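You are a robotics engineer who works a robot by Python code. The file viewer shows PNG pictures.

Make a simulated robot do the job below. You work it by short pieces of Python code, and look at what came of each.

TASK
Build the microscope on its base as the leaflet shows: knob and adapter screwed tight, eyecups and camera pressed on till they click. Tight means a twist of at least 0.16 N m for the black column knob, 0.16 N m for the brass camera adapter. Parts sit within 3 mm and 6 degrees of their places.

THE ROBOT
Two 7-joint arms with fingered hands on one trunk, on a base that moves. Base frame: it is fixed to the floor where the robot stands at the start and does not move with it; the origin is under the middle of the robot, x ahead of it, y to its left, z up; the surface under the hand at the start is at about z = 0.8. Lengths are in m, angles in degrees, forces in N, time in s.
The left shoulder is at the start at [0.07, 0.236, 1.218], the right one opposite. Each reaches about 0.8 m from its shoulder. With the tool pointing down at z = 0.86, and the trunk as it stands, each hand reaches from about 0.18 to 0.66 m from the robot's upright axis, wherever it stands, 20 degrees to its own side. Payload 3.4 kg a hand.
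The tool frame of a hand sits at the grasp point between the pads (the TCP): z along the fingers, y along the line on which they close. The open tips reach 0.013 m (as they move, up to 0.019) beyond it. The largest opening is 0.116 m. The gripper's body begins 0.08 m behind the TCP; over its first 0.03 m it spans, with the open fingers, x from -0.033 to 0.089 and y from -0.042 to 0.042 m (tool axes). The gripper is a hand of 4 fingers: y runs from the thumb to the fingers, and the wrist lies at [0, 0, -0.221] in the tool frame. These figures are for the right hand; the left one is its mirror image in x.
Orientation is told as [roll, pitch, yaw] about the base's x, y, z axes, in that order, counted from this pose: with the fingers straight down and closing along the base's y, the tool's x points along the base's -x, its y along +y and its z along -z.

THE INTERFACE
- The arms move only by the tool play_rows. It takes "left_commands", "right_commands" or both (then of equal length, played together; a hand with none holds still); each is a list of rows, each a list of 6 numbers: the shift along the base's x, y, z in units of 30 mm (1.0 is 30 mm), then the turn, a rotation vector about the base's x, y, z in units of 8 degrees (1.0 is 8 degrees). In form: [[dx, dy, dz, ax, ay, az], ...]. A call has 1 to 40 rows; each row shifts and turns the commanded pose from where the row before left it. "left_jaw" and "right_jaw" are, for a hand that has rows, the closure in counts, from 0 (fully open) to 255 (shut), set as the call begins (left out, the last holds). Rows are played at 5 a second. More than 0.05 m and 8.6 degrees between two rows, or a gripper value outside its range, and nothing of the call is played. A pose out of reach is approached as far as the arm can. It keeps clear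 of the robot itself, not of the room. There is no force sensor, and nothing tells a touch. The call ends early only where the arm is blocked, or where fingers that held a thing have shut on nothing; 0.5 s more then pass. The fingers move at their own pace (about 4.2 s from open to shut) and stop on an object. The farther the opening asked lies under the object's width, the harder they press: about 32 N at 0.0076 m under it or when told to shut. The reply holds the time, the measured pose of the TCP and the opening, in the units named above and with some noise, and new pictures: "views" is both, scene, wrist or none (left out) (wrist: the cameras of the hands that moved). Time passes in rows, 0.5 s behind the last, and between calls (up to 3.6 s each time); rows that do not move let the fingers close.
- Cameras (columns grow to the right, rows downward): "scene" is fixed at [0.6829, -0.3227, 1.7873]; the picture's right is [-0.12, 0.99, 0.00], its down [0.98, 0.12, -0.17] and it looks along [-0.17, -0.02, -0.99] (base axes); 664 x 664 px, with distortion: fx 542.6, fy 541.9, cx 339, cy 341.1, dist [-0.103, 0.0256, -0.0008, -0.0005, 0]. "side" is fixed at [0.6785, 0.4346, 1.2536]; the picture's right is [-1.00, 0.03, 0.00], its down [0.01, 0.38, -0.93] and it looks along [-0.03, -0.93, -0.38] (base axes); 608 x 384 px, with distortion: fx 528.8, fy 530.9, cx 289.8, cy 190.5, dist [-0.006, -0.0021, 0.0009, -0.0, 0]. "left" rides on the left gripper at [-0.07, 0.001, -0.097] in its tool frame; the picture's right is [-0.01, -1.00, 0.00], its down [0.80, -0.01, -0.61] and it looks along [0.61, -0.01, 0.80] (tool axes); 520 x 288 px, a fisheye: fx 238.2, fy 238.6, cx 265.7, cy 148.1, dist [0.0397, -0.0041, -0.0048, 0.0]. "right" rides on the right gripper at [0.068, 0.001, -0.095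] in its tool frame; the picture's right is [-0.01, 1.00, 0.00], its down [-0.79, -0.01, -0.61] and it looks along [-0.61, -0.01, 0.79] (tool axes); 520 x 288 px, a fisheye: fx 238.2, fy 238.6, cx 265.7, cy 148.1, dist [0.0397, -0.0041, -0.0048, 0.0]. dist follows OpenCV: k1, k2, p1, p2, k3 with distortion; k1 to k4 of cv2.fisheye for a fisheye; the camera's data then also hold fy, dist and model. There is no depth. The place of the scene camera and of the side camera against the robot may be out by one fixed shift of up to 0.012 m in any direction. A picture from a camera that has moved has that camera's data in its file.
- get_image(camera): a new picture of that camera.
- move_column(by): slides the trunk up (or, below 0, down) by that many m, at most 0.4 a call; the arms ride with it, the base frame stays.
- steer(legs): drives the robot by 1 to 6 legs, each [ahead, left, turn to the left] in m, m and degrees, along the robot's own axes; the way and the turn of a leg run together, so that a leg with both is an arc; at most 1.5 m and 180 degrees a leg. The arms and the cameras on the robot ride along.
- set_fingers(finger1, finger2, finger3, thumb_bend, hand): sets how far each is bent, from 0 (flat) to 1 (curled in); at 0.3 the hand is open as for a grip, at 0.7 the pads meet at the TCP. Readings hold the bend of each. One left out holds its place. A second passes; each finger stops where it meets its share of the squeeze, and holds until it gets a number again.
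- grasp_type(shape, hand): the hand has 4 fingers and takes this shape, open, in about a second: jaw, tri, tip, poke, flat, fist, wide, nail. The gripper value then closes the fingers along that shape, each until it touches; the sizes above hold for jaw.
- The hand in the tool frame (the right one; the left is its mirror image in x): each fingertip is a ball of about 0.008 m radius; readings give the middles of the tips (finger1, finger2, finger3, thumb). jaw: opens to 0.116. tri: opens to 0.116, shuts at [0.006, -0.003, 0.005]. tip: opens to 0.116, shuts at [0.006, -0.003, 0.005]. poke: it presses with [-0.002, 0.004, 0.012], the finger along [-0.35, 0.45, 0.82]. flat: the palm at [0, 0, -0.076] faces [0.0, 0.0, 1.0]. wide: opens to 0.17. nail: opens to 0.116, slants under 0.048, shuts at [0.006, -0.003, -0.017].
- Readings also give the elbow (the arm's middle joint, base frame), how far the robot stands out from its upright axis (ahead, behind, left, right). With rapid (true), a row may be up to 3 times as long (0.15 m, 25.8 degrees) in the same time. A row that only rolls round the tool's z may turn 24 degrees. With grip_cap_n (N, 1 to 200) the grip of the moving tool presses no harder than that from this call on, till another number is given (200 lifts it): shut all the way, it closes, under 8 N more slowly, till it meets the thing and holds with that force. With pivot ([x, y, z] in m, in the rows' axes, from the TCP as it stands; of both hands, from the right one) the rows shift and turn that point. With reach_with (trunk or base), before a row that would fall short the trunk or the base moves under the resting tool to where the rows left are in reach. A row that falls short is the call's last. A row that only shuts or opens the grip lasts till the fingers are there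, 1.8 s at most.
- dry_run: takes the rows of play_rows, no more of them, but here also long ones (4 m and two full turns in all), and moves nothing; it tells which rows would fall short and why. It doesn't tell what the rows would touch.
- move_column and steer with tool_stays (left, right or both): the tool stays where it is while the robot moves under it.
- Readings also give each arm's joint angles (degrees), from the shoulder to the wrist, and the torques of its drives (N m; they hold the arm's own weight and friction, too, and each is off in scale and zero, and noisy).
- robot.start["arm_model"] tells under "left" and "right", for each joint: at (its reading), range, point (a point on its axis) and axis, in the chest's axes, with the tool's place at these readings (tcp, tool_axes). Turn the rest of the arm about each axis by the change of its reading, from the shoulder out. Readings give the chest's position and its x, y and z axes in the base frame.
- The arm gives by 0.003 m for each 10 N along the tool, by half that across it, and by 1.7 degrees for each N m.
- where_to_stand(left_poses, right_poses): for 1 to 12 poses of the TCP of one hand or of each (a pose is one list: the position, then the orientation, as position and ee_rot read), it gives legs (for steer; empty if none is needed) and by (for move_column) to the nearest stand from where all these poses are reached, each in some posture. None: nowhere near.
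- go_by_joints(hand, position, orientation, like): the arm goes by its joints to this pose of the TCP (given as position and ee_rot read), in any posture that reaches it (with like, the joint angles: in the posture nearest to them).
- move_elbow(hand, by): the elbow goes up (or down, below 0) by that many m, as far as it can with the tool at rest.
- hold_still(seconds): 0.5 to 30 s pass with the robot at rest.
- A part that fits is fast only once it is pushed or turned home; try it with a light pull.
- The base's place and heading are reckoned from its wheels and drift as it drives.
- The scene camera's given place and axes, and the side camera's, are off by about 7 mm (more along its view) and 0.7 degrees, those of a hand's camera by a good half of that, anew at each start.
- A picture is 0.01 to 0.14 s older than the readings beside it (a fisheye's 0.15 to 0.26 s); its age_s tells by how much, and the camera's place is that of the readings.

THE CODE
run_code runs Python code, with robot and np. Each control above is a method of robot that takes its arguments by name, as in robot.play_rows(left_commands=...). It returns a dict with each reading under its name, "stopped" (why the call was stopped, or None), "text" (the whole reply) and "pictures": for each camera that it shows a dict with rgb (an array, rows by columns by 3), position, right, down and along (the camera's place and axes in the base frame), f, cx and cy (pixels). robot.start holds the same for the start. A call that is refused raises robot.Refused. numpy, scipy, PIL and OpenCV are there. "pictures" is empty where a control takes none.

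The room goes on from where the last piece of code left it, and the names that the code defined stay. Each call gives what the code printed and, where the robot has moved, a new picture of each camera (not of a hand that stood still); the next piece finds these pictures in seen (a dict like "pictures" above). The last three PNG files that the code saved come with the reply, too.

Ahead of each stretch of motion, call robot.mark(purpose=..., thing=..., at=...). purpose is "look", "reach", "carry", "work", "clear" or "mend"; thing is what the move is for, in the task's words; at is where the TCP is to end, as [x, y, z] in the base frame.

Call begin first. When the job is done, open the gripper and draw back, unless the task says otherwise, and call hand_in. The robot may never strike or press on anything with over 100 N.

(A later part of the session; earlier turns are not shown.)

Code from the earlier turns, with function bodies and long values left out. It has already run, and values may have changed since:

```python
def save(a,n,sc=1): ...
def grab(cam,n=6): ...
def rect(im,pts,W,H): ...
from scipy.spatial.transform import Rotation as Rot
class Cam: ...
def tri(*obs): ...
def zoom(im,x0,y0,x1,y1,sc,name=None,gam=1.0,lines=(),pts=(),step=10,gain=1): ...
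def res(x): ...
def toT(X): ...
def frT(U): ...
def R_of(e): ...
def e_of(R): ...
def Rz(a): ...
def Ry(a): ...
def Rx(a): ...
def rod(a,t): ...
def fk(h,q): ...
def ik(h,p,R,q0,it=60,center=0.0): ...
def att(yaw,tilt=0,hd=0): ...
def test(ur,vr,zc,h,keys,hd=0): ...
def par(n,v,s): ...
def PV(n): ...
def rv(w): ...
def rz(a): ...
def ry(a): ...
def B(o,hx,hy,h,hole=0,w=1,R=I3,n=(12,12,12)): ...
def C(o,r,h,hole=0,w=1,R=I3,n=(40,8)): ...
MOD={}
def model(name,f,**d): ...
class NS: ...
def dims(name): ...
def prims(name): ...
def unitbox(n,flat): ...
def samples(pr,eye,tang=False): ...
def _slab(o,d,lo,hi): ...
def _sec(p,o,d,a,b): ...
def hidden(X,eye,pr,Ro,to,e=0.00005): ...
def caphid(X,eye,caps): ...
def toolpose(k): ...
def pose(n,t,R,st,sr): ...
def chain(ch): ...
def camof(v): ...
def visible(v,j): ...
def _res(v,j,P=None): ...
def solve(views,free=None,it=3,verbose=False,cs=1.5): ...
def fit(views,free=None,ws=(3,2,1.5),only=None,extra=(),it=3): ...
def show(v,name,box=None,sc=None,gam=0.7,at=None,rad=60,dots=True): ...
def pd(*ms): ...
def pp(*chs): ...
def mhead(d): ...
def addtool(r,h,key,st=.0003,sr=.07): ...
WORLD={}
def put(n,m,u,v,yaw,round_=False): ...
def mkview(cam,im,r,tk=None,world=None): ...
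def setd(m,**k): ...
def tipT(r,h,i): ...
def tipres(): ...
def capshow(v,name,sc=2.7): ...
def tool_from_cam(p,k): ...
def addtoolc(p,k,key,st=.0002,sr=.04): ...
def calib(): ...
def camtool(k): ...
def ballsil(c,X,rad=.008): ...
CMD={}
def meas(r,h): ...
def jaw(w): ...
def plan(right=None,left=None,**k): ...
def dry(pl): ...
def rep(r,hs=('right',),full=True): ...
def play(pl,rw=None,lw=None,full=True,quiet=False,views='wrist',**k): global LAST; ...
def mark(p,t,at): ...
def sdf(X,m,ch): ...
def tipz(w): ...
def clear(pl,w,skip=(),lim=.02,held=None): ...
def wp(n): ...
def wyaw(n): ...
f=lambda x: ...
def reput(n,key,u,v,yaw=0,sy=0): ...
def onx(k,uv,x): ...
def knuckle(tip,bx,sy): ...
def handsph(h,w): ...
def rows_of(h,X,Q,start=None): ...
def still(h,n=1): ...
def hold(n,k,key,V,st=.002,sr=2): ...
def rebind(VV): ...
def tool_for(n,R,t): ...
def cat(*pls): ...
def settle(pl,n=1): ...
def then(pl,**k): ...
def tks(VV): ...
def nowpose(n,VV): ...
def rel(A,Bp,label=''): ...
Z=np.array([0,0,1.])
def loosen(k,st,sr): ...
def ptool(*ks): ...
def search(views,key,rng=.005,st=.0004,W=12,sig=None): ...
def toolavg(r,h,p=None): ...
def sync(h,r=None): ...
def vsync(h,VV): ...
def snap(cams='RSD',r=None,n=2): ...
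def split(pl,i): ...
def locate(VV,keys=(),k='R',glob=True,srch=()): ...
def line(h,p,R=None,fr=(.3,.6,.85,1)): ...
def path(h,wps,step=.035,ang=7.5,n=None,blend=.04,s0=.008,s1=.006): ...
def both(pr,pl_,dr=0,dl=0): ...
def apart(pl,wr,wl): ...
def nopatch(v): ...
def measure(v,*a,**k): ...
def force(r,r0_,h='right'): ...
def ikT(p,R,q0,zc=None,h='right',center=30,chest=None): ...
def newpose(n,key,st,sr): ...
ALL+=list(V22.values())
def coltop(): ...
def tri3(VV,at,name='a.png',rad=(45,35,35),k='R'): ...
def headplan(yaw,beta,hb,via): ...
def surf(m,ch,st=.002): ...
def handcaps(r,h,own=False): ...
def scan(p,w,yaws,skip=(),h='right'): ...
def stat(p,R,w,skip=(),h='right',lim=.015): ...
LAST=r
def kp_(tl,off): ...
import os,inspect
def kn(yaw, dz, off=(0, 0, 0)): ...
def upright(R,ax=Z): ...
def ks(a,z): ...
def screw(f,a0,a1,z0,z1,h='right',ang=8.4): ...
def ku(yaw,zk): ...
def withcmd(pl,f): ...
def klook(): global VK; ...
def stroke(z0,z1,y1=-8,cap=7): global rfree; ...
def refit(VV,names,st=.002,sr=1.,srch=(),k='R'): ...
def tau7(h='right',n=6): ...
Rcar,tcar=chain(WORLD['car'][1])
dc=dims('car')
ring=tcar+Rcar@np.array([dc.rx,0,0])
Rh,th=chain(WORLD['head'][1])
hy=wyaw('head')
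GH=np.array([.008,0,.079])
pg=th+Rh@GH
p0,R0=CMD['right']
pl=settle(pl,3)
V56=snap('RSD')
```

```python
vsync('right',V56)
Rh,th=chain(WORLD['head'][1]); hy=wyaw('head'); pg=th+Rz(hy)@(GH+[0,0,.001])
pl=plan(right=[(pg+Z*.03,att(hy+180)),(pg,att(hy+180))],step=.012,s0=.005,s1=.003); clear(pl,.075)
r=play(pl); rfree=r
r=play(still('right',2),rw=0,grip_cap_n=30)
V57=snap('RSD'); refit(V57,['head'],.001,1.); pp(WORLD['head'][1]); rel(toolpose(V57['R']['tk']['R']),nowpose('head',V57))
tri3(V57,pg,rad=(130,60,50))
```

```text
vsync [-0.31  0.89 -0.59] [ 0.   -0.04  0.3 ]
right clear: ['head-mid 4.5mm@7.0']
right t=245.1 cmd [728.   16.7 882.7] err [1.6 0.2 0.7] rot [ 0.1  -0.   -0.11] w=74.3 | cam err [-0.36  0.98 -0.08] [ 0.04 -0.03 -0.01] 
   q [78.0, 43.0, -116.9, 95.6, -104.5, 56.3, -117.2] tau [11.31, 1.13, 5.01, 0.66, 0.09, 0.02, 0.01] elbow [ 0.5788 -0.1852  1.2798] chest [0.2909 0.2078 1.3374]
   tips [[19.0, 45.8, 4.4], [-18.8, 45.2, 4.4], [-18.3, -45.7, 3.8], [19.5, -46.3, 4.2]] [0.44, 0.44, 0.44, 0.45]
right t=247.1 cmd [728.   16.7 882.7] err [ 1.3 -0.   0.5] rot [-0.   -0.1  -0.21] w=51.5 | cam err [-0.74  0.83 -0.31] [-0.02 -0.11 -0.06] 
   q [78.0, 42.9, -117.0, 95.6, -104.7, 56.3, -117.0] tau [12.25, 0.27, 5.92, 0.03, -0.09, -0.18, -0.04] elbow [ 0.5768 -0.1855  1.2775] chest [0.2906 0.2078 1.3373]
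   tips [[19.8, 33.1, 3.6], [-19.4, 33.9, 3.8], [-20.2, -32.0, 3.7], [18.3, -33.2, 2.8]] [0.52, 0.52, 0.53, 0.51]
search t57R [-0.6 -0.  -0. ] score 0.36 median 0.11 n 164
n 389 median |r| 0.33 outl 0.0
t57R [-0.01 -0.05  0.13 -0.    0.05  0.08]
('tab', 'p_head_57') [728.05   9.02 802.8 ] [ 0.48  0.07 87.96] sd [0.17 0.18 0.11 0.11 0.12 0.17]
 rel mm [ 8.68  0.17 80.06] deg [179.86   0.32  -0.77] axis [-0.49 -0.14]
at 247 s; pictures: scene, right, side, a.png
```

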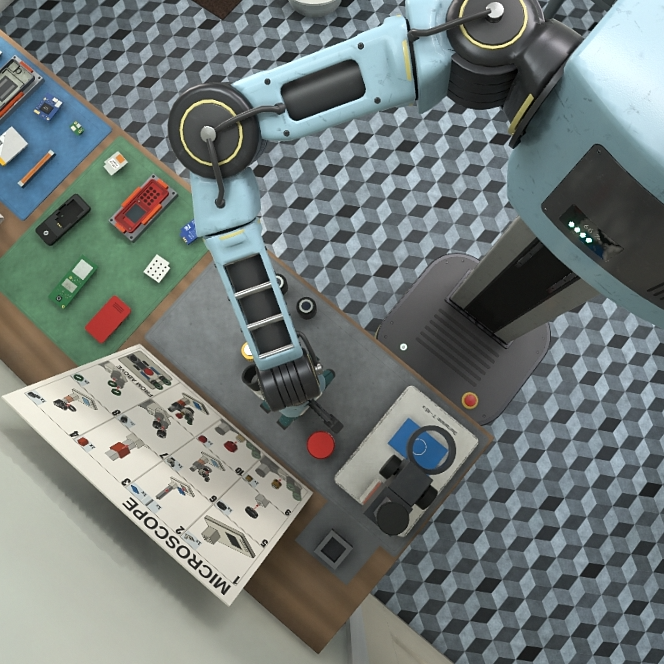

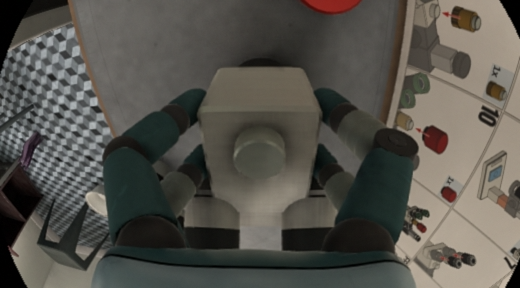

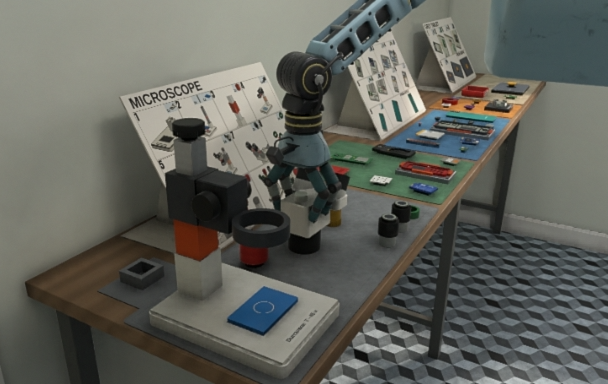

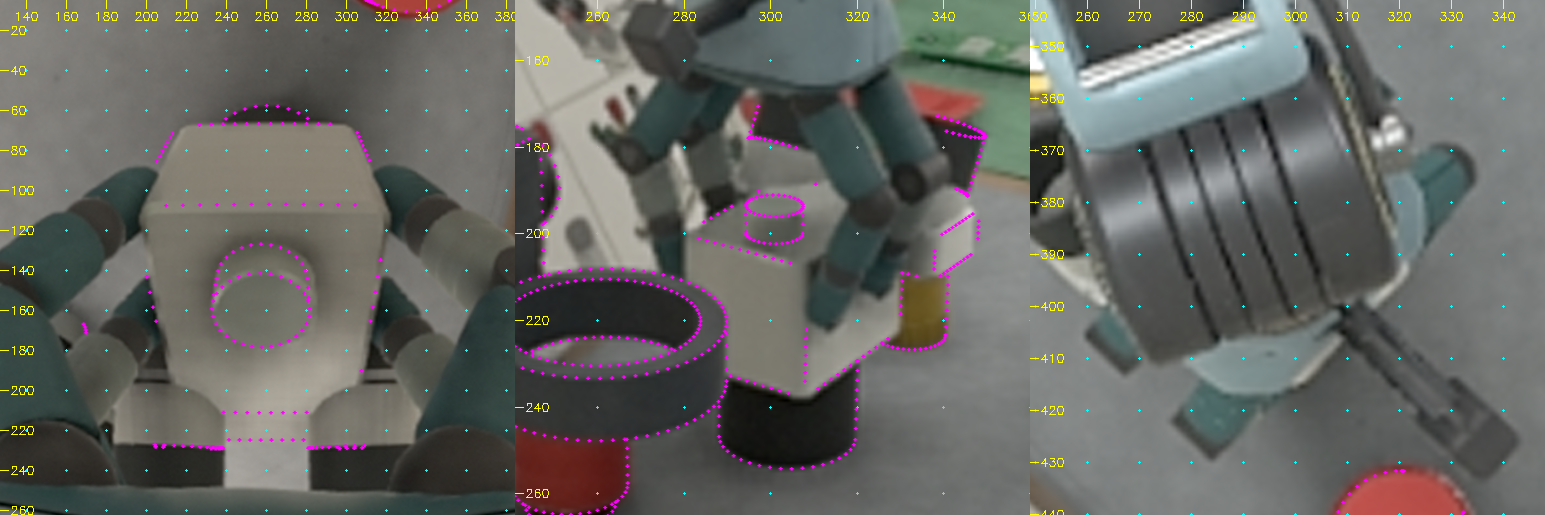

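```python
hold('head','R','g_head6',V57['R'],.001,1.5); rebind(V57); vsync('right',V57)
def ringtop():
    Rcar,tcar=chain(WORLD['car'][1]); dc=dims('car'); return Rcar,tcar+Rcar@np.array([dc.rx,0,dc.rh])
Rr,tr=ringtop(); Rh,th=nowpose('head',V57); by=wyaw('car'); print(tr,by)
H=lambda y,p:tool_for('head',Rz(y),p)
pl=plan(right=[tool_for('head',Rh,th+Z*.04),H(78,(.72,.025,.915)),H(50,(.695,.09,.985)),H(18,(.662,.175,1.0)),H(by+2,tr+[-.005,-.008,.028]),H(by,tr+[-.001,0,.012])],step=.025,ang=6,s0=.004,s1=.004)
pl=settle(pl,3); clear(pl,.051); dry(pl)
```

```text
vsync [0.27 0.34 0.21] [-0.01 -0.05 -0.05]
[0.6631 0.2315 0.9608] 0.855468191258061
right clear: ['car-held 7.4mm@23.0', 'table-held -0.1mm@0.0']
26 rows every row is in reach
right fingertips at the last pose, as now bent (base frame): [[0.686, -0.214, 1.05], [0.654, -0.193, 1.05], [0.69, -0.137, 1.05], [0.722, -0.157, 1.05]]
at 247 s; pictures: scene, side
```

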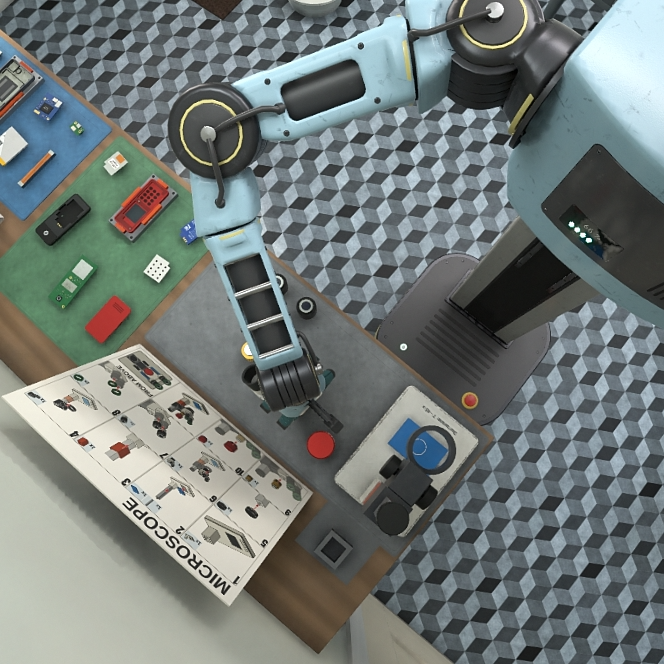

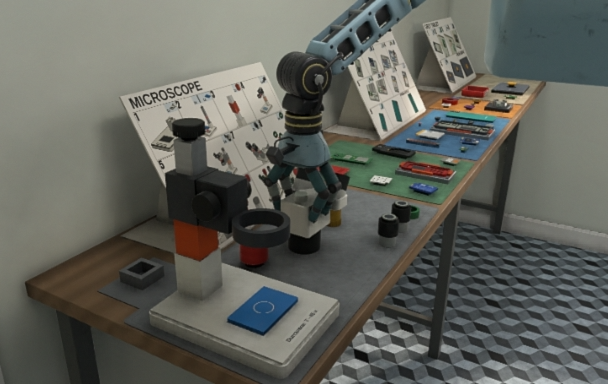

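```python
mark('carry','head',H(by,tr-Z*.0391)[0])
a,b=split(pl,4); r=play(a,full=False)
Vx=snap('R'); hold('head','R','g_head7',Vx['R'],.002,2); rebind(Vx); fit([Vx['R']],['g_head7'],ws=(3,2,1.5),only=['head'])
Rd,td=rel(chain(('g_head7',)),chain(('g_head6',)))
if np.linalg.norm(td)<.005 and np.degrees(Rot.from_matrix(Rd).magnitude())<3:
    r=play(b)
    V58=snap('RSD'); hold('head','R','g_head8',V58['R'],.002,2); rebind(V58); locate(V58,['g_head8'],glob=True)
    rel(nowpose('head',V58),ringtop()); rel(chain(('g_head8',)),chain(('g_head6',)))
    tri3(V58,tr+Z*.03,rad=(130,70,60))
else: show(Vx['R'],'a.png')
```

```text
right t=248.6 cmd [728.1  17.6 916.8] err [ 1.6 -0.3  1.8] rot [ 0.41  0.04 -0.06] w=51.5 | cam err [-0.06  0.34  1.09] [ 0.51 -0.01  0.02] 
n 172 median |r| 0.67 outl 0.03
 rel mm [ 1.76 -0.58 -0.4 ] deg [ 0.01 -1.39 -0.16] axis [-1.39 -0.01]
right t=254.5 cmd [ 670.8  231.8 1052.9] err [ 1.5 -0.3 -0.6] rot [-0.06 -0.09  0.04] w=51.7 | cam err [0.86 0.66 0.76] [ 0.08 -0.1   0.02] 
   q [92.4, 15.8, -102.9, 103.7, -90.5, 77.6, -1.6] tau [14.32, 0.52, 8.96, -0.45, 0.27, 0.07, -0.02] elbow [ 0.6343 -0.0673  1.343 ] chest [0.292  0.2104 1.3367]
   tips [[19.8, 33.1, 3.6], [-19.3, 33.3, 5.2], [-20.2, -32.0, 3.7], [17.5, -33.0, 3.3]] [0.52, 0.52, 0.53, 0.51]
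search t59R [-0.9 -0.6 -0. ] score 0.43 median 0.25 n 1071
n 1113 median |r| 0.43 outl 0.02
n 71366 median |r| 0.33 outl 0.02
t59R [-0.61 -0.32 -0.61 -0.07 -0.03 -0.06]
 rel mm [ 0.85 -0.14 11.19] deg [ 0.4  -0.98  0.33] axis [-0.97 -0.4 ]
 rel mm [ 1.11  0.07 -0.25] deg [ 0.56 -1.08  0.35] axis [-1.08 -0.57]
at 255 s; pictures: scene, right, side, a.png
```

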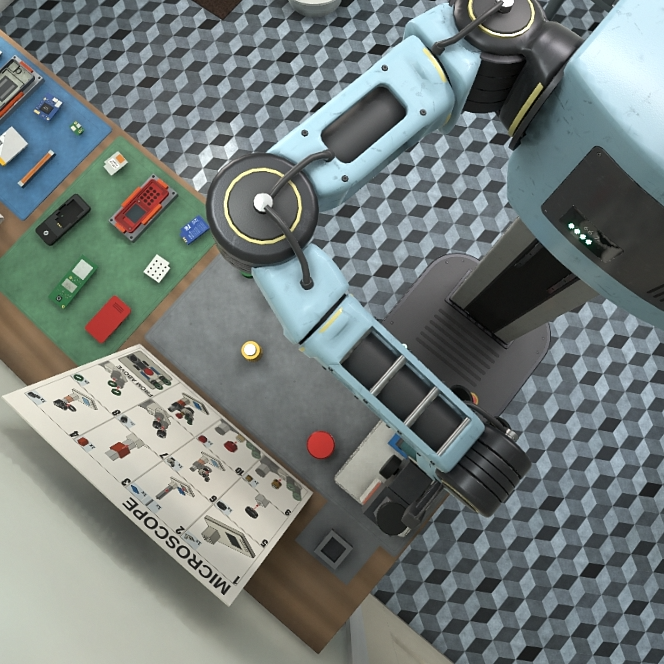

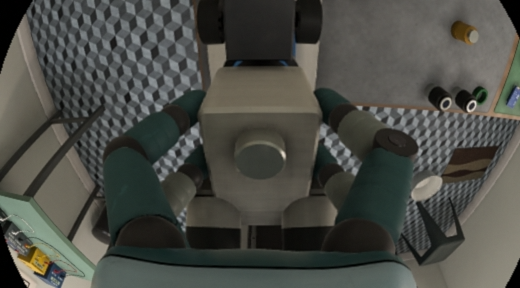

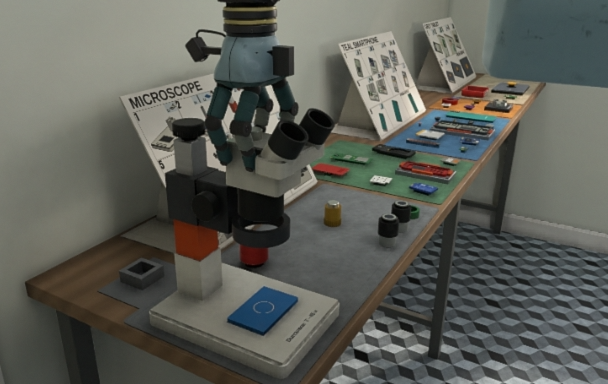

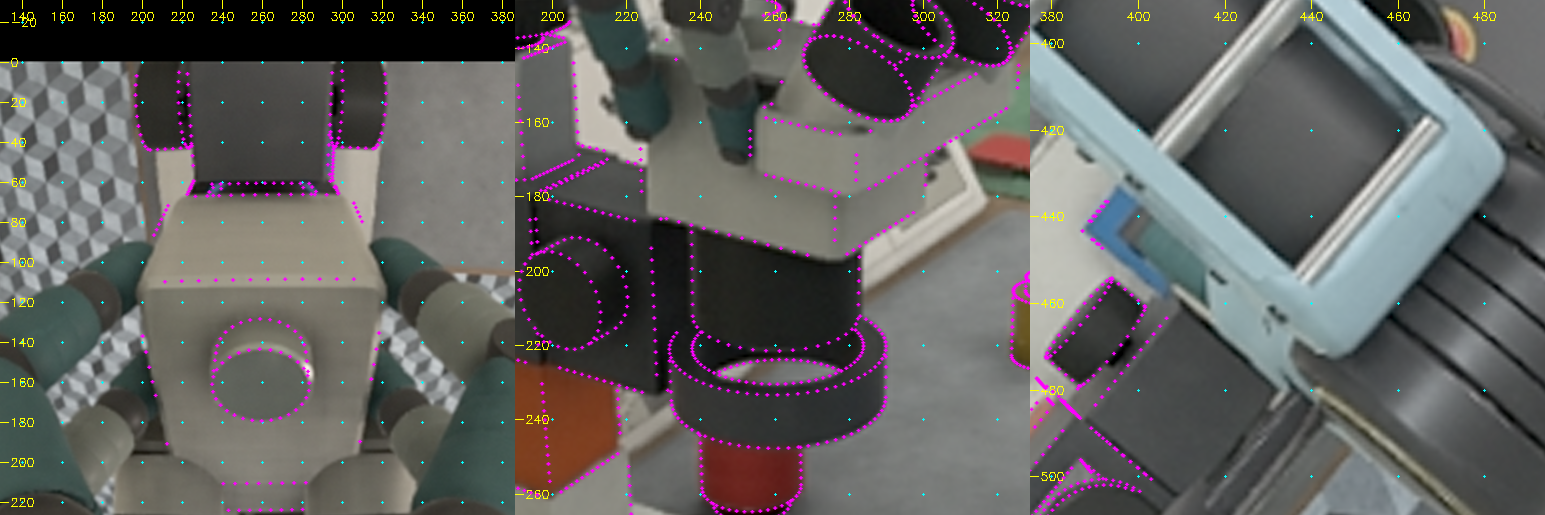

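```python
vsync('right',V58); Rr,tr=ringtop(); rref=V58['R']['r']
Hs=lambda z:tool_for('head',Rr,tr+Rr[:,2]*z)
pl=settle(plan(right=[Hs(.004),Hs(-.007)],step=.005,ang=1,s0=.003,s1=.002,blend=.002),2)
r=play(pl); print('force',force(r,rref))
V60=snap('RSD'); locate(V60,[],glob=False); rel(nowpose('head',V60),ringtop()); tri3(V60,tr+Z*.03,rad=(130,70,60))
```

```text
vsync [ 0.57 -0.15 -0.53] [-0.06 -0.12 -0.03]
right t=256.8 cmd [ 671.9  232.4 1034. ] err [ 0.7 -0.   1.3] rot [ 0.2  -0.14 -0.2 ] w=51.7 | cam err [-0.1  -0.68  2.35] [ 0.17 -0.11 -0.12] 
   q [90.5, 14.8, -104.2, 101.7, -91.4, 76.5, -1.9] tau [14.76, 0.19, 8.94, -0.04, 0.31, 0.07, -0.04] elbow [ 0.636  -0.0604  1.332 ] chest [0.2921 0.2105 1.3367]
   tips [[19.8, 33.1, 3.6], [-19.3, 33.3, 5.2], [-20.2, -32.0, 3.7], [17.5, -33.0, 3.3]] [0.52, 0.52, 0.53, 0.51]
force [ 0.3 -0.  -0.4]
search t60R [-0.3  0.3 -0.9] score 0.44 median 0.25 n 1040
n 1119 median |r| 0.44 outl 0.02
t60R [-0.14  0.26 -1.09 -0.09 -0.04 -0.07]
 rel mm [ 0.41  0.08 -6.31] deg [ 0.09 -0.17 -0.22] axis [-0.17 -0.09]
at 257 s; pictures: scene, right, side, a.png
```

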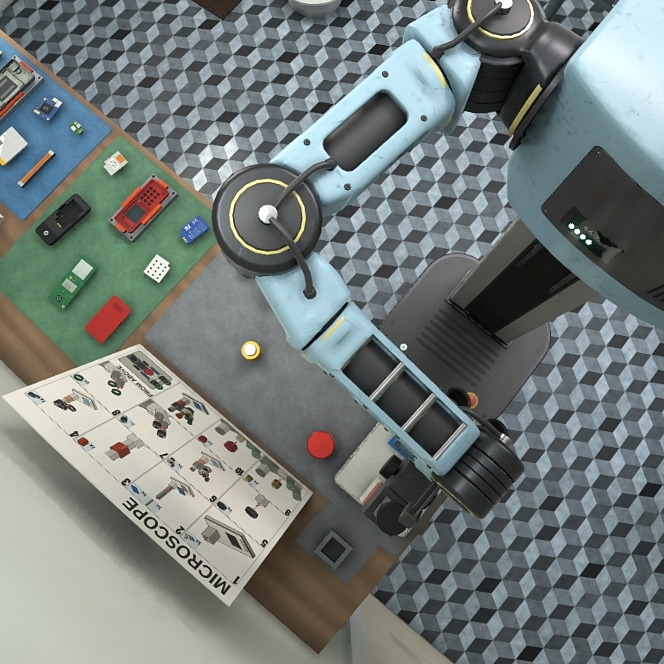

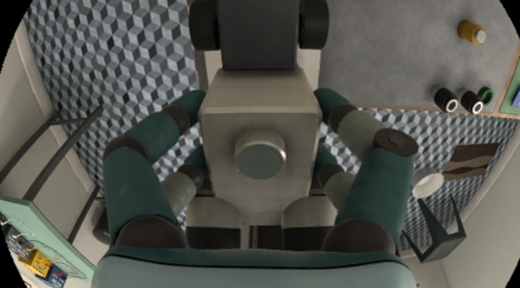

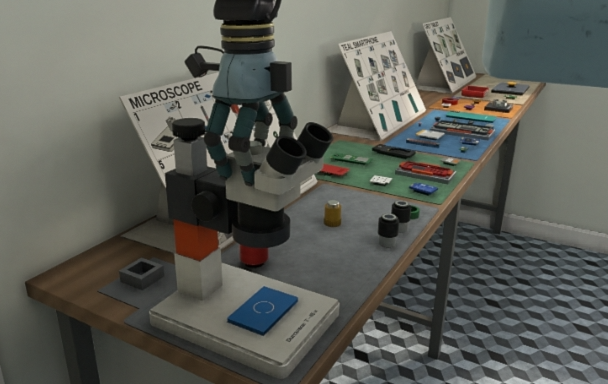

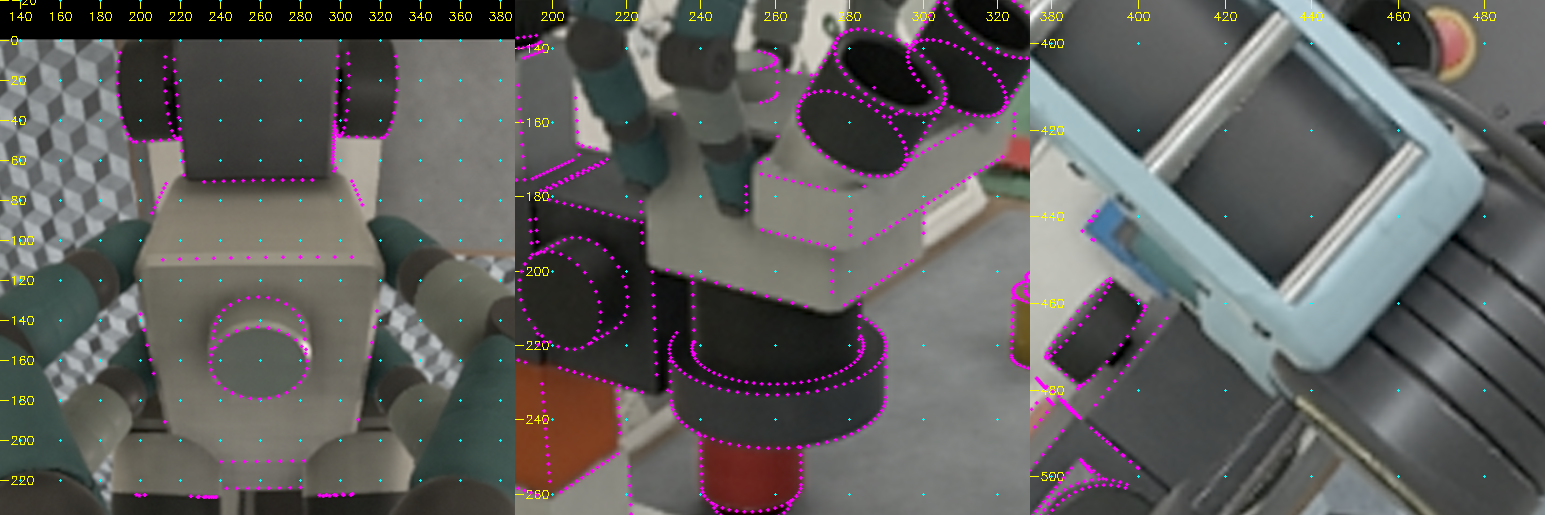

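```python
p,R=Hs(-.0425); pl=settle(plan(right=[(p+[-.0006,0,0],R)],step=.009,s0=.005,s1=.002),2); clear(pl,.051)
r=play(pl); print('force',force(r,rref))
V61=snap('RSD'); hold('head','R','g_head9',V61['R'],.001,1); ks_=refit(V61,['car','col'],.001,.7); locate(V61,ks_+['g_head9'],glob=False); rel(nowpose('head',V61),ringtop()); tri3(V61,tr+Z*.03,rad=(130,70,60)); pp(WORLD['car'][1])
```

```text
right clear: ['car-held -8.9mm@0.8', 'car-tip 5.6mm@3.8', 'knob-cam 8.8mm@7.0']
right t=259.2 cmd [671.5 232.4 998.5] err [-0.4  0.9  2.7] rot [ 0.2  -0.34 -0.2 ] w=51.7 | cam err [-1.81  0.25  2.69] [ 0.11 -0.32 -0.1 ] 
   q [87.2, 13.7, -107.0, 99.6, -95.0, 73.5, -1.9] tau [12.99, 0.37, 7.14, -0.31, 0.13, 0.03, -0.03] elbow [ 0.6388 -0.0598  1.3167] chest [0.2915 0.2098 1.3378]
   tips [[19.8, 33.1, 3.6], [-19.3, 33.3, 5.2], [-20.2, -32.0, 3.7], [17.5, -33.0, 3.3]] [0.52, 0.52, 0.53, 0.51]
force [-0.4 -0.1  5.6]
search t61R [ 0.3 -0.6 -0.3] score 0.42 median 0.25 n 1026
n 1650 median |r| 0.43 outl 0.02
t61R [ 0.57 -0.71 -0.5  -0.08 -0.09 -0.02]
search t61R [ 0.6 -0.7 -0.5] score 0.45 median 0.25 n 1025
n 1712 median |r| 0.44 outl 0.01
t61R [ 0.96 -0.75 -0.09 -0.03  0.06 -0.  ]
 rel mm [  0.41   0.32 -39.19] deg [-0.14 -0.31 -0.75] axis [-0.3   0.14]
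('tab', 'p_base', 'p_car_61') [772.32 233.3  941.96] [ 0.12 -0.7   1.37] sd [0.09 0.11 0.08 0.1  0.08 0.08]
at 259 s; pictures: scene, right, side, a.png
```

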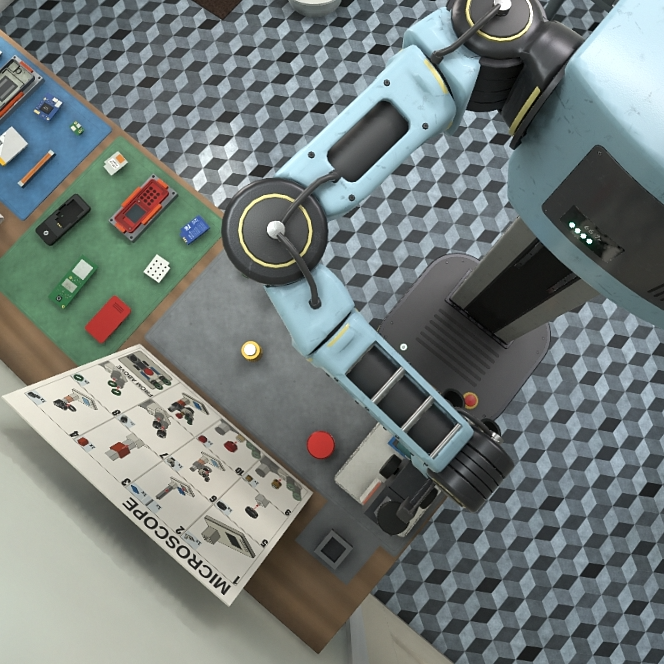

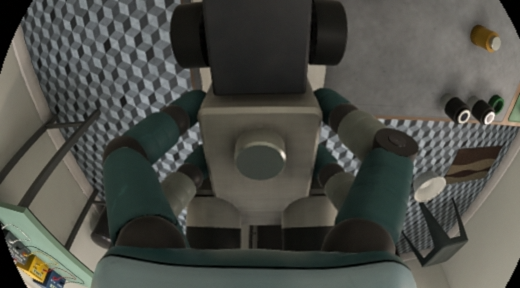

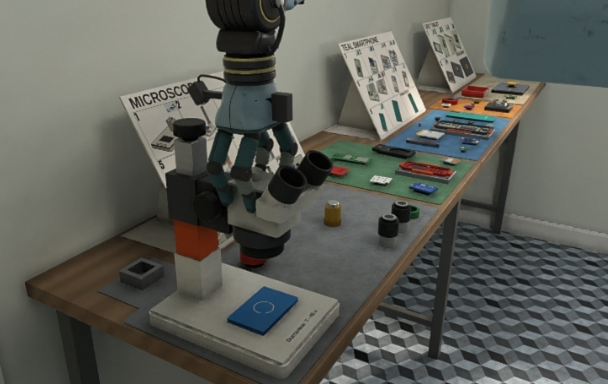

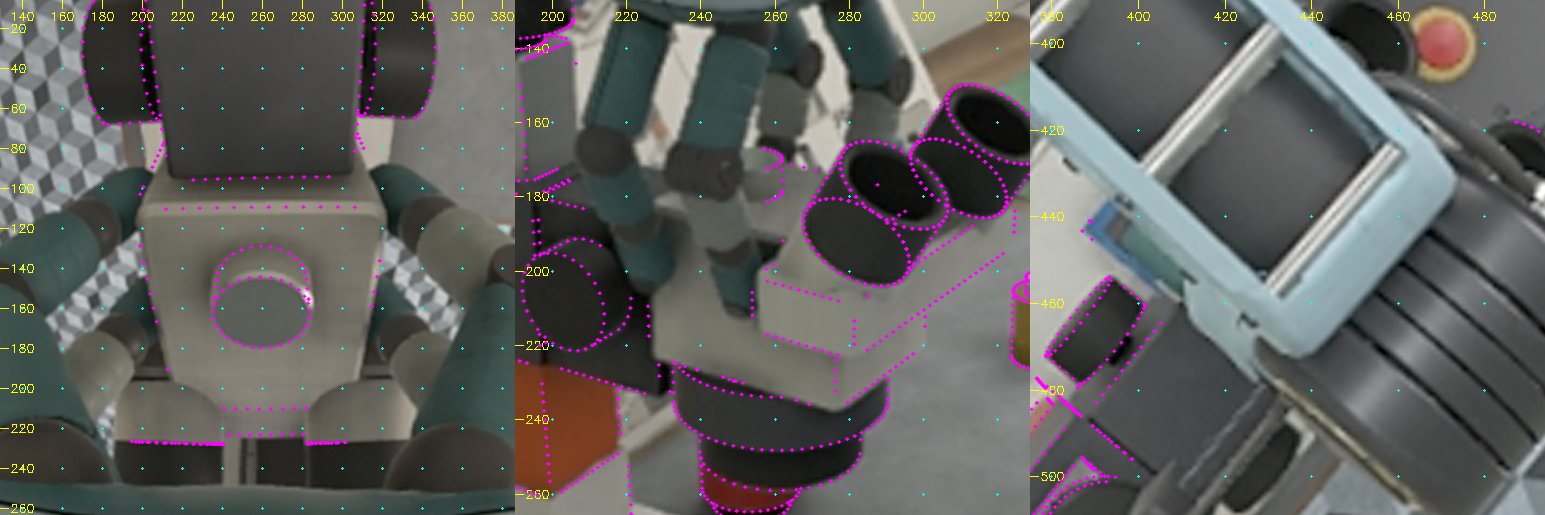

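```python
Rh,th=nowpose('head',V61); dh=dims('head')
def tube(s,RT_=None):
    R,t=RT_ or chain(WORLD['head'][1]); d=dims('head'); return R@Ry(-d.t*1000),t+R@np.array([d.tx,s*d.ty,d.tz])
def tohand(Ro,yaw): return Ro@att(yaw)
print(LAST['text'][-1500:])
for s in (-1,1):
    Ru,tu=tube(s,(Rh,th)); print(s,tu,Ru[:,2])
    for back in (0,.05,.1):
      for zc in (1.337,1.43):
        for y in (90,180):
            print('  back',back,zc,'yaw',y,ikT(tu+Ru[:,2]*.05,tohand(Ru,y),np.array(LAST['right_joint angles']),chest=toT(LAST['chest position'])-[back,0,0],zc=zc))
```

```text
t: 259.2
left_position: [0.9327, -0.0365, 1.2908]
left_ee_rot: [-0.2, 0.3, -32.5]
left_width: 0.0179
left_shape: jaw
left_bend: [0.65, 0.65, 0.65, 0.65]
left_fingertips: [[-0.0181, 0.0155, 0.0049], [0.0184, 0.0153, 0.0033], [0.0188, -0.0165, 0.0035], [-0.0192, -0.0138, 0.0035]]
left_joint angles: [111.4, 44.5, -89.7, 79.3, -77.3, 107.7, -54.0]
left_joint torques: [14.76, -2.72, 7.85, -1.04, 0.03, -0.07, 0.01]
left_elbow: [0.7978, 0.2184, 1.4177]
right_position: [0.689, -0.1734, 1.0012]
right_ee_rot: [0.4, -1.0, 147.2]
right_width: 0.0517
right_shape: jaw
right_bend: [0.52, 0.52, 0.53, 0.51]
right_fingertips: [[0.0198, 0.0331, 0.0036], [-0.0193, 0.0333, 0.0052], [-0.0202, -0.032, 0.0037], [0.0175, -0.033, 0.0033]]
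right_joint angles: [87.2, 13.7, -107.0, 99.6, -95.0, 73.5, -1.9]
right_joint torques: [12.99, 0.37, 7.14, -0.31, 0.13, 0.03, -0.03]
right_elbow: [0.5011, -0.4007, 1.3167]
right joints allow a turn about the tool's z of: [170.0, -170.0]
trunk travel left (down, up): [-0.844, 0.096]
robot x, y, heading: [0.3528, 0.0172, -31.4]
stands out: [0.617, 0.263, 0.472, 0.333]
chest position: [0.3588, 0.0153, 1.3378]
chest axes: [[0.8516, -0.5241, -0.0031], [0.5241, 0.8516, -0.0009], [0.0031, -0.0008, 1.0]]
-1 [0.5991 0.1986 1.042 ] [-0.532  -0.0053  0.8467]
  back 0 1.337 yaw 90 (array([ 108.,    5., -112.,  142., -117.,   88.,  141.]), np.float64(0.0), 2, array([ 0.63, -0.01,  1.41]))
  back 0 1.337 yaw 180 (array([ 111.,    3., -113.,  142., -115.,   84.,   53.]), np.float64(0.0), 2, array([ 0.62, -0.  ,  1.43]))
  back 0 1.43 yaw 90 (array([  87.,    4., -124.,  133., -139.,   92.,  140.]), np.float64(0.0), 11, array([ 0.64, -0.01,  1.4 ]))
  back 0 1.43 yaw 180 (array([  89.,    2., -125.,  133., -137.,   90.,   52.]), np.float64(0.0), 11, array([ 0.64, -0.  ,  1.41]))
  back 0.05 1.337 yaw 90 (array([ 106.,   12., -114.,  137., -120.,   84.,  130.]), np.float64(0.0), 7, array([ 0.58, -0.05,  1.4 ]))
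  back 0.05 1.337 yaw 180 (array([ 108.,   11., -115.,  137., -119.,   82.,   41.]), np.float64(0.0), 7, array([ 0.58, -0.04,  1.41]))
  back 0.05 1.43 yaw 90 (array([  88.,   11., -122.,  128., -140.,   86.,  131.]), np.float64(0.0), 16, array([ 0.59, -0.04,  1.41]))
  back 0.05 1.43 yaw 180 (array([  89.,   10., -123.,  128., -139.,   85.,   42.]), np.float64(0.0), 16, array([ 0.59, -0.04,  1.41]))
  back 0.1 1.337 yaw 90 (array([ 103.,   18., -112.,  130., -123.,   82.,  119.]), np.float64(0.0), 14, array([ 0.53, -0.08,  1.39]))
  back 0.1 1.337 yaw 180 (array([ 104.,   18., -114.,  130., -122.,   81.,   30.]), np.float64(0.0), 14, array([ 0.53, -0.07,  1.39]))
  back 0.1 1.43 yaw 90 (array([  87.,   16., -120.,  122., -140.,   81.,  121.]), np.float64(0.0), 22, array([ 0.54, -0.07,  1.4 ]))
  back 0.1 1.43 yaw 180 (array([  88.,   15., -120.,  122., -139.,   80.,   32.]), np.float64(0.0), 22, array([ 0.54, -0.06,  1.41]))
1 [0.5985 0.2623 1.042 ] [-0.532  -0.0053  0.8467]
  back 0 1.337 yaw 90 (array([ 104.,   -6., -108.,  128., -114.,   90.,  138.]), np.float64(0.0), 16, array([0.63, 0.04, 1.39]))
  back 0 1.337 yaw 180 (array([ 105.,   -6., -108.,  128., -113.,   89.,   49.]), np.float64(0.0), 16, array([0.63, 0.04, 1.4 ]))
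  back 0 1.43 yaw 90 (array([  82.,   -5., -118.,  121., -135.,   94.,  136.]), np.float64(0.0), 18, array([0.63, 0.04, 1.38]))
  back 0 1.43 yaw 180 (array([  83.,   -6., -118.,  121., -134.,   93.,   46.]), np.float64(0.0), 17, array([0.63, 0.04, 1.38]))
  back 0.05 1.337 yaw 90 (array([ 103.,    0., -109.,  124., -116.,   86.,  129.]), np.float64(0.0), 20, array([0.58, 0.01, 1.39]))
  back 0.05 1.337 yaw 180 (array([ 104.,   -0., -110.,  124., -115.,   85.,   40.]), np.float64(0.0), 20, array([0.58, 0.01, 1.4 ]))
  back 0.05 1.43 yaw 90 (array([  84.,   -0., -117.,  117., -135.,   88.,  128.]), np.float64(0.0), 23, array([0.59, 0.01, 1.39]))
  back 0.05 1.43 yaw 180 (array([  85.,   -1., -117.,  117., -135.,   88.,   39.]), np.float64(0.0), 22, array([0.59, 0.01, 1.39]))
  back 0.1 1.337 yaw 90 (array([ 101.,    5., -109.,  118., -118.,   83.,  119.]), np.float64(0.0), 26, array([ 0.54, -0.01,  1.38]))
  back 0.1 1.337 yaw 180 (array([ 102.,    5., -110.,  118., -118.,   82.,   30.]), np.float64(0.0), 26, array([ 0.54, -0.01,  1.39]))
  back 0.1 1.43 yaw 90 (array([  84.,    4., -115.,  111., -135.,   83.,  120.]), np.float64(0.0), 27, array([ 0.54, -0.01,  1.39]))
  back 0.1 1.43 yaw 180 (array([  85.,    4., -116.,  111., -135.,   82.,   30.]), np.float64(0.0), 27, array([ 0.54, -0.01,  1.39]))
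at 259 s; pictures: none, as the robot has not moved
```

```python
for s in (-1,1):
    Ru,tu=tube(s,(Rh,th))
    for back,up in ((0,0),(0,.09),(.04,0),(.04,.09),(.08,0),(.12,0)):
        o=np.array([back,0,-up])
        pl=plan(right=[(tu+o+Ru[:,2]*.02,tohand(Ru,180)),(tu+o+Ru[:,2]*.07,tohand(Ru,180))],step=.01,ang=4,s0=.01,s1=.01)
        t=robot.dry_run(right_commands=rows_of('right',*pl['right']))['text']; print(s,back,up,len(pl['right'][0]),t[:t.find('right fingertips')][:400])
```

```text
-1 0 0 16 right hand would fall short: row 14, 15, 16 (row 14: the arm would meet the robot's body; short by 0.006 m and 0.0 degrees; the last pose is in reach with the trunk moved by -0.2 m; with reach_with the robot looks for a place from which the rows are in reach)

-1 0 0.09 15 right hand would fall short: row 13, 14, 15 (row 13: the arm would meet the robot's body; short by 0.007 m and 0.0 degrees; the last pose is in reach with the trunk moved by 0.05 m; with reach_with the robot looks for a place from which the rows are in reach)

-1 0.04 0 14 every row is in reach

-1 0.04 0.09 14 every row is in reach

-1 0.08 0 14 every row is in reach

-1 0.12 0 14 every row is in reach

1 0 0 16 right hand would fall short: row 14, 15, 16 (row 14: the arm would meet the robot's body; short by 0.005 m and 0.0 degrees; the last pose is in reach with the trunk moved by -0.2 m; with reach_with the robot looks for a place from which the rows are in reach)

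1 0 0.09 15 right hand would fall short: row 13, 14, 15 (row 13: the arm would meet the robot's body; short by 0.005 m and 0.0 degrees; the last pose is in reach with the trunk moved by 0.05 m; with reach_with the robot looks for a place from which the rows are in reach)

1 0.04 0 14 every row is in reach

1 0.04 0.09 14 every row is in reach

1 0.08 0 14 every row is in reach

1 0.12 0 14 every row is in reach
at 259 s; pictures: scene, side
```

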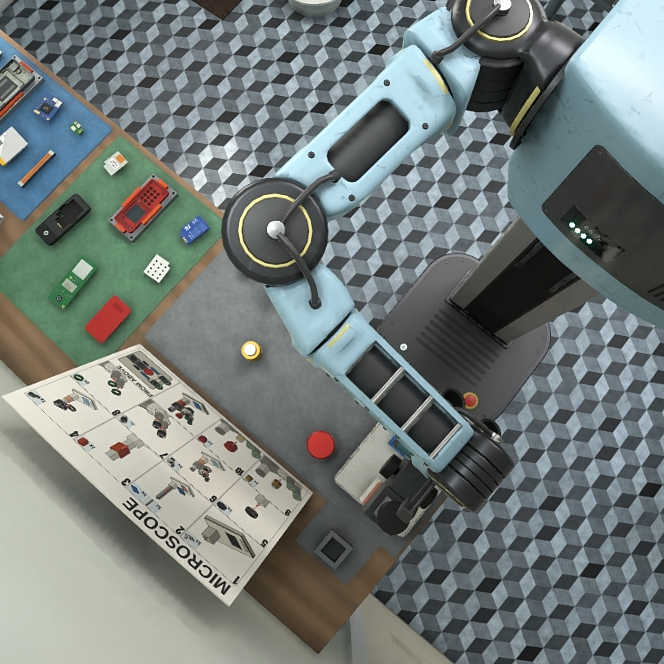

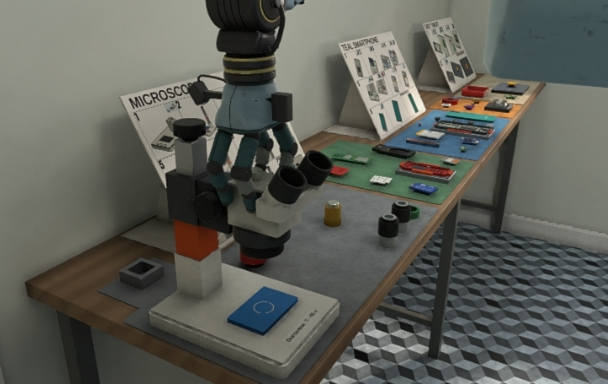

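```python
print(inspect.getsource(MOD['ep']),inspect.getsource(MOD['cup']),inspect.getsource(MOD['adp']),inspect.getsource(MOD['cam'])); pd('ep','cup','adp','cam')
def place(n,VV,key,parent,st=.001,sr=1):
    R,t=nowpose(n,VV); Rp,tp=chain(parent); pose(key,Rp.T@(t-tp),Rp.T@R,st,sr); WORLD[n]=(WORLD[n][0],tuple(parent)+(key,))
place('head',V61,'p_head_61',('tab','p_base'))
setd('head',ti=(14.2,.05))
for v in ALL:
    for j,(m,ch) in enumerate(v['objs']):
        if m=='head' and j in v['meas']: measure(v,1.2,only=['head'])
solve(ALL,it=2); pd('head')
p0,R0=CMD['right']; e2=wp('ep2')
pl=line('right',p0+[.0003,0,.0025],R0,fr=(.4,.7,1))
pl=then(pl,right=[(p0+[.003,0,.06],att(181)),((.672,.17,1.105),att(180)),((.668,.05,1.07),att(180)),(e2+[.055,0.01,.17],att(180)),(e2+[.055,0,.125],att(180))],step=.032,s0=.005,s1=.008)
clear(pl,.074); dry(pl)
```

```text
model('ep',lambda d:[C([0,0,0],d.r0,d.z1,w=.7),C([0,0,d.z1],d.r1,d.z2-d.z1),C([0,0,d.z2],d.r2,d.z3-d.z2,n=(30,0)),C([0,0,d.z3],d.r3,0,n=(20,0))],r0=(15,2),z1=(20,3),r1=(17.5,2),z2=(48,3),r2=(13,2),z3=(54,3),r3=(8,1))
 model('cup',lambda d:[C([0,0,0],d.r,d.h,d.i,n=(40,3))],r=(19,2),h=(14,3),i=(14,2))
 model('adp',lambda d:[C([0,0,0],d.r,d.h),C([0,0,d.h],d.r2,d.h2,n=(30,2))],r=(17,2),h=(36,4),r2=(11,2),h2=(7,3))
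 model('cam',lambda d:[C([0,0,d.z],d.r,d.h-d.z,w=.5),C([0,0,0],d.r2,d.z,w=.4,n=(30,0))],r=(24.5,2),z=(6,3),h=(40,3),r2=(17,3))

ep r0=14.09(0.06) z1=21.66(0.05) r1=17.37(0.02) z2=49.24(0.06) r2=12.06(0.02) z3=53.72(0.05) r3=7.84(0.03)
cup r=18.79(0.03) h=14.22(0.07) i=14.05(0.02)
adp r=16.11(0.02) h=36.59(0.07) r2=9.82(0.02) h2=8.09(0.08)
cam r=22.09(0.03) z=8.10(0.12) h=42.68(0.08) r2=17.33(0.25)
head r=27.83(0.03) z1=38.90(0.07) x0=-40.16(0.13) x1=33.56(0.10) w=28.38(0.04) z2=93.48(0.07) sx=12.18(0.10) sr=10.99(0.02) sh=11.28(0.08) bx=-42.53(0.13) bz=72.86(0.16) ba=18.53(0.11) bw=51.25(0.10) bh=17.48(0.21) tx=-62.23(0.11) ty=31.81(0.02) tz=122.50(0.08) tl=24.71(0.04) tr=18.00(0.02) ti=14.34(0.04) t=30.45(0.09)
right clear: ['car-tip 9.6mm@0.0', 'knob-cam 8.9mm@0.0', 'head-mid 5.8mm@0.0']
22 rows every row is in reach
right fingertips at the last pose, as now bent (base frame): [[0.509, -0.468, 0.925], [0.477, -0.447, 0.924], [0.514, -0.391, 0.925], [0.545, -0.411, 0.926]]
at 259 s; pictures: scene, side
```

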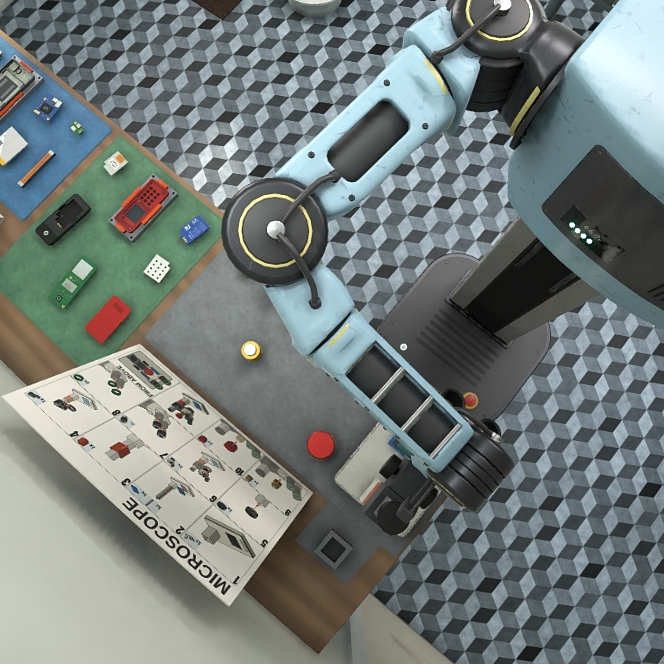

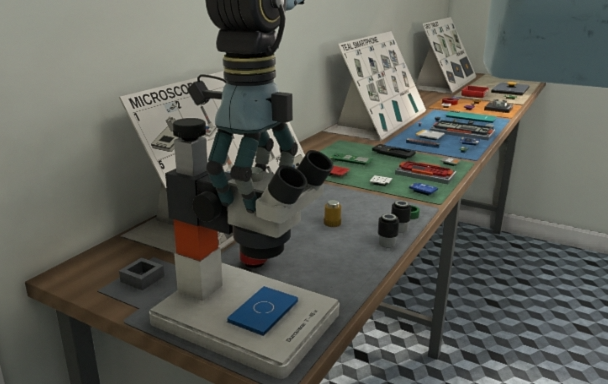

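```python
a,b=split(pl,11); print(a['right'][0][-1])
mark('clear','head',a['right'][0][-1]); r=play(a,rw=.074,full=False,views=None)
mark('reach','eyepiece',e2+Z*.042); r=play(b,rw=.034,full=False,views=None); r_pre=r
r=robot.steer(legs=[[-.055,0,0]]); LAST=r; print(r['stopped'],r['robot x, y, heading'],r['t'])
for h in ('right','left'): print(h,np.round((meas(r,h)[0]-meas(r_pre,h)[0])*1000,1)); sync(h,r)
V62=snap('RSD'); tk=V62['R']['tk']['R']; loosen(tk,.004,.5)
search([V62['R']],tk,.008,.0005); ks_=refit(V62,['head','car','col'],.001,.7); locate(V62,ks_,glob=False)
show(V62['R'],'a.png'); show(V62['D'],'b.png',box=(130,90,430,384)); show(V62['S'],'c.png',box=(320,360,500,560))
for n in ('head','car','col'): pp(WORLD[n][1])
```

```text
[0.6711 0.1428 1.0964]
right t=262.2 cmd [ 671.1  142.8 1096.4] err [-0.2  0.6  1.2] rot [ 0.  0. -0.] w=73.6 
right t=266.0 cmd [663.1 -78.1 927.6] err [-0.7 -0.4  1.5] rot [ 0.   0.  -0.1] w=34.7 
None [0.3062, 0.0441, -31.6] 267.8
right [-51.5   0.3  -1.7]
left [-53.6  -2.   -0.7]
search t62R [-1.5  1.   1.5] score 0.49 median 0.18 n 455
search t62R [-1.5  0.7  1.5] score 0.50 median 0.20 n 448
n 1940 median |r| 0.4 outl 0.03
t62R [-2.07  0.83  1.24 -0.02 -0.26  0.02]
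search t62R [-2.1  0.8  1.2] score 0.51 median 0.20 n 445
n 1938 median |r| 0.4 outl 0.02
t62R [-2.09  0.84  1.24 -0.03 -0.27  0.02]
('tab', 'p_base', 'p_head_62') [663.45 230.55 920.82] [-0.17 -1.1   0.3 ] sd [0.11 0.16 0.06 0.08 0.06 0.06]
('tab', 'p_base', 'p_car_62') [772.36 233.28 942.01] [ 0.08 -0.72  1.34] sd [0.08 0.11 0.07 0.11 0.07 0.07]
('tab', 'p_base', 'p_col_62') [773.72 232.74 822.9 ] [-0.15 -0.65  0.95] sd [0.47 0.58 0.06 0.14 0.12 0.42]
at 268 s; pictures: scene, right, left, side, a.png, b.png, c.png
```

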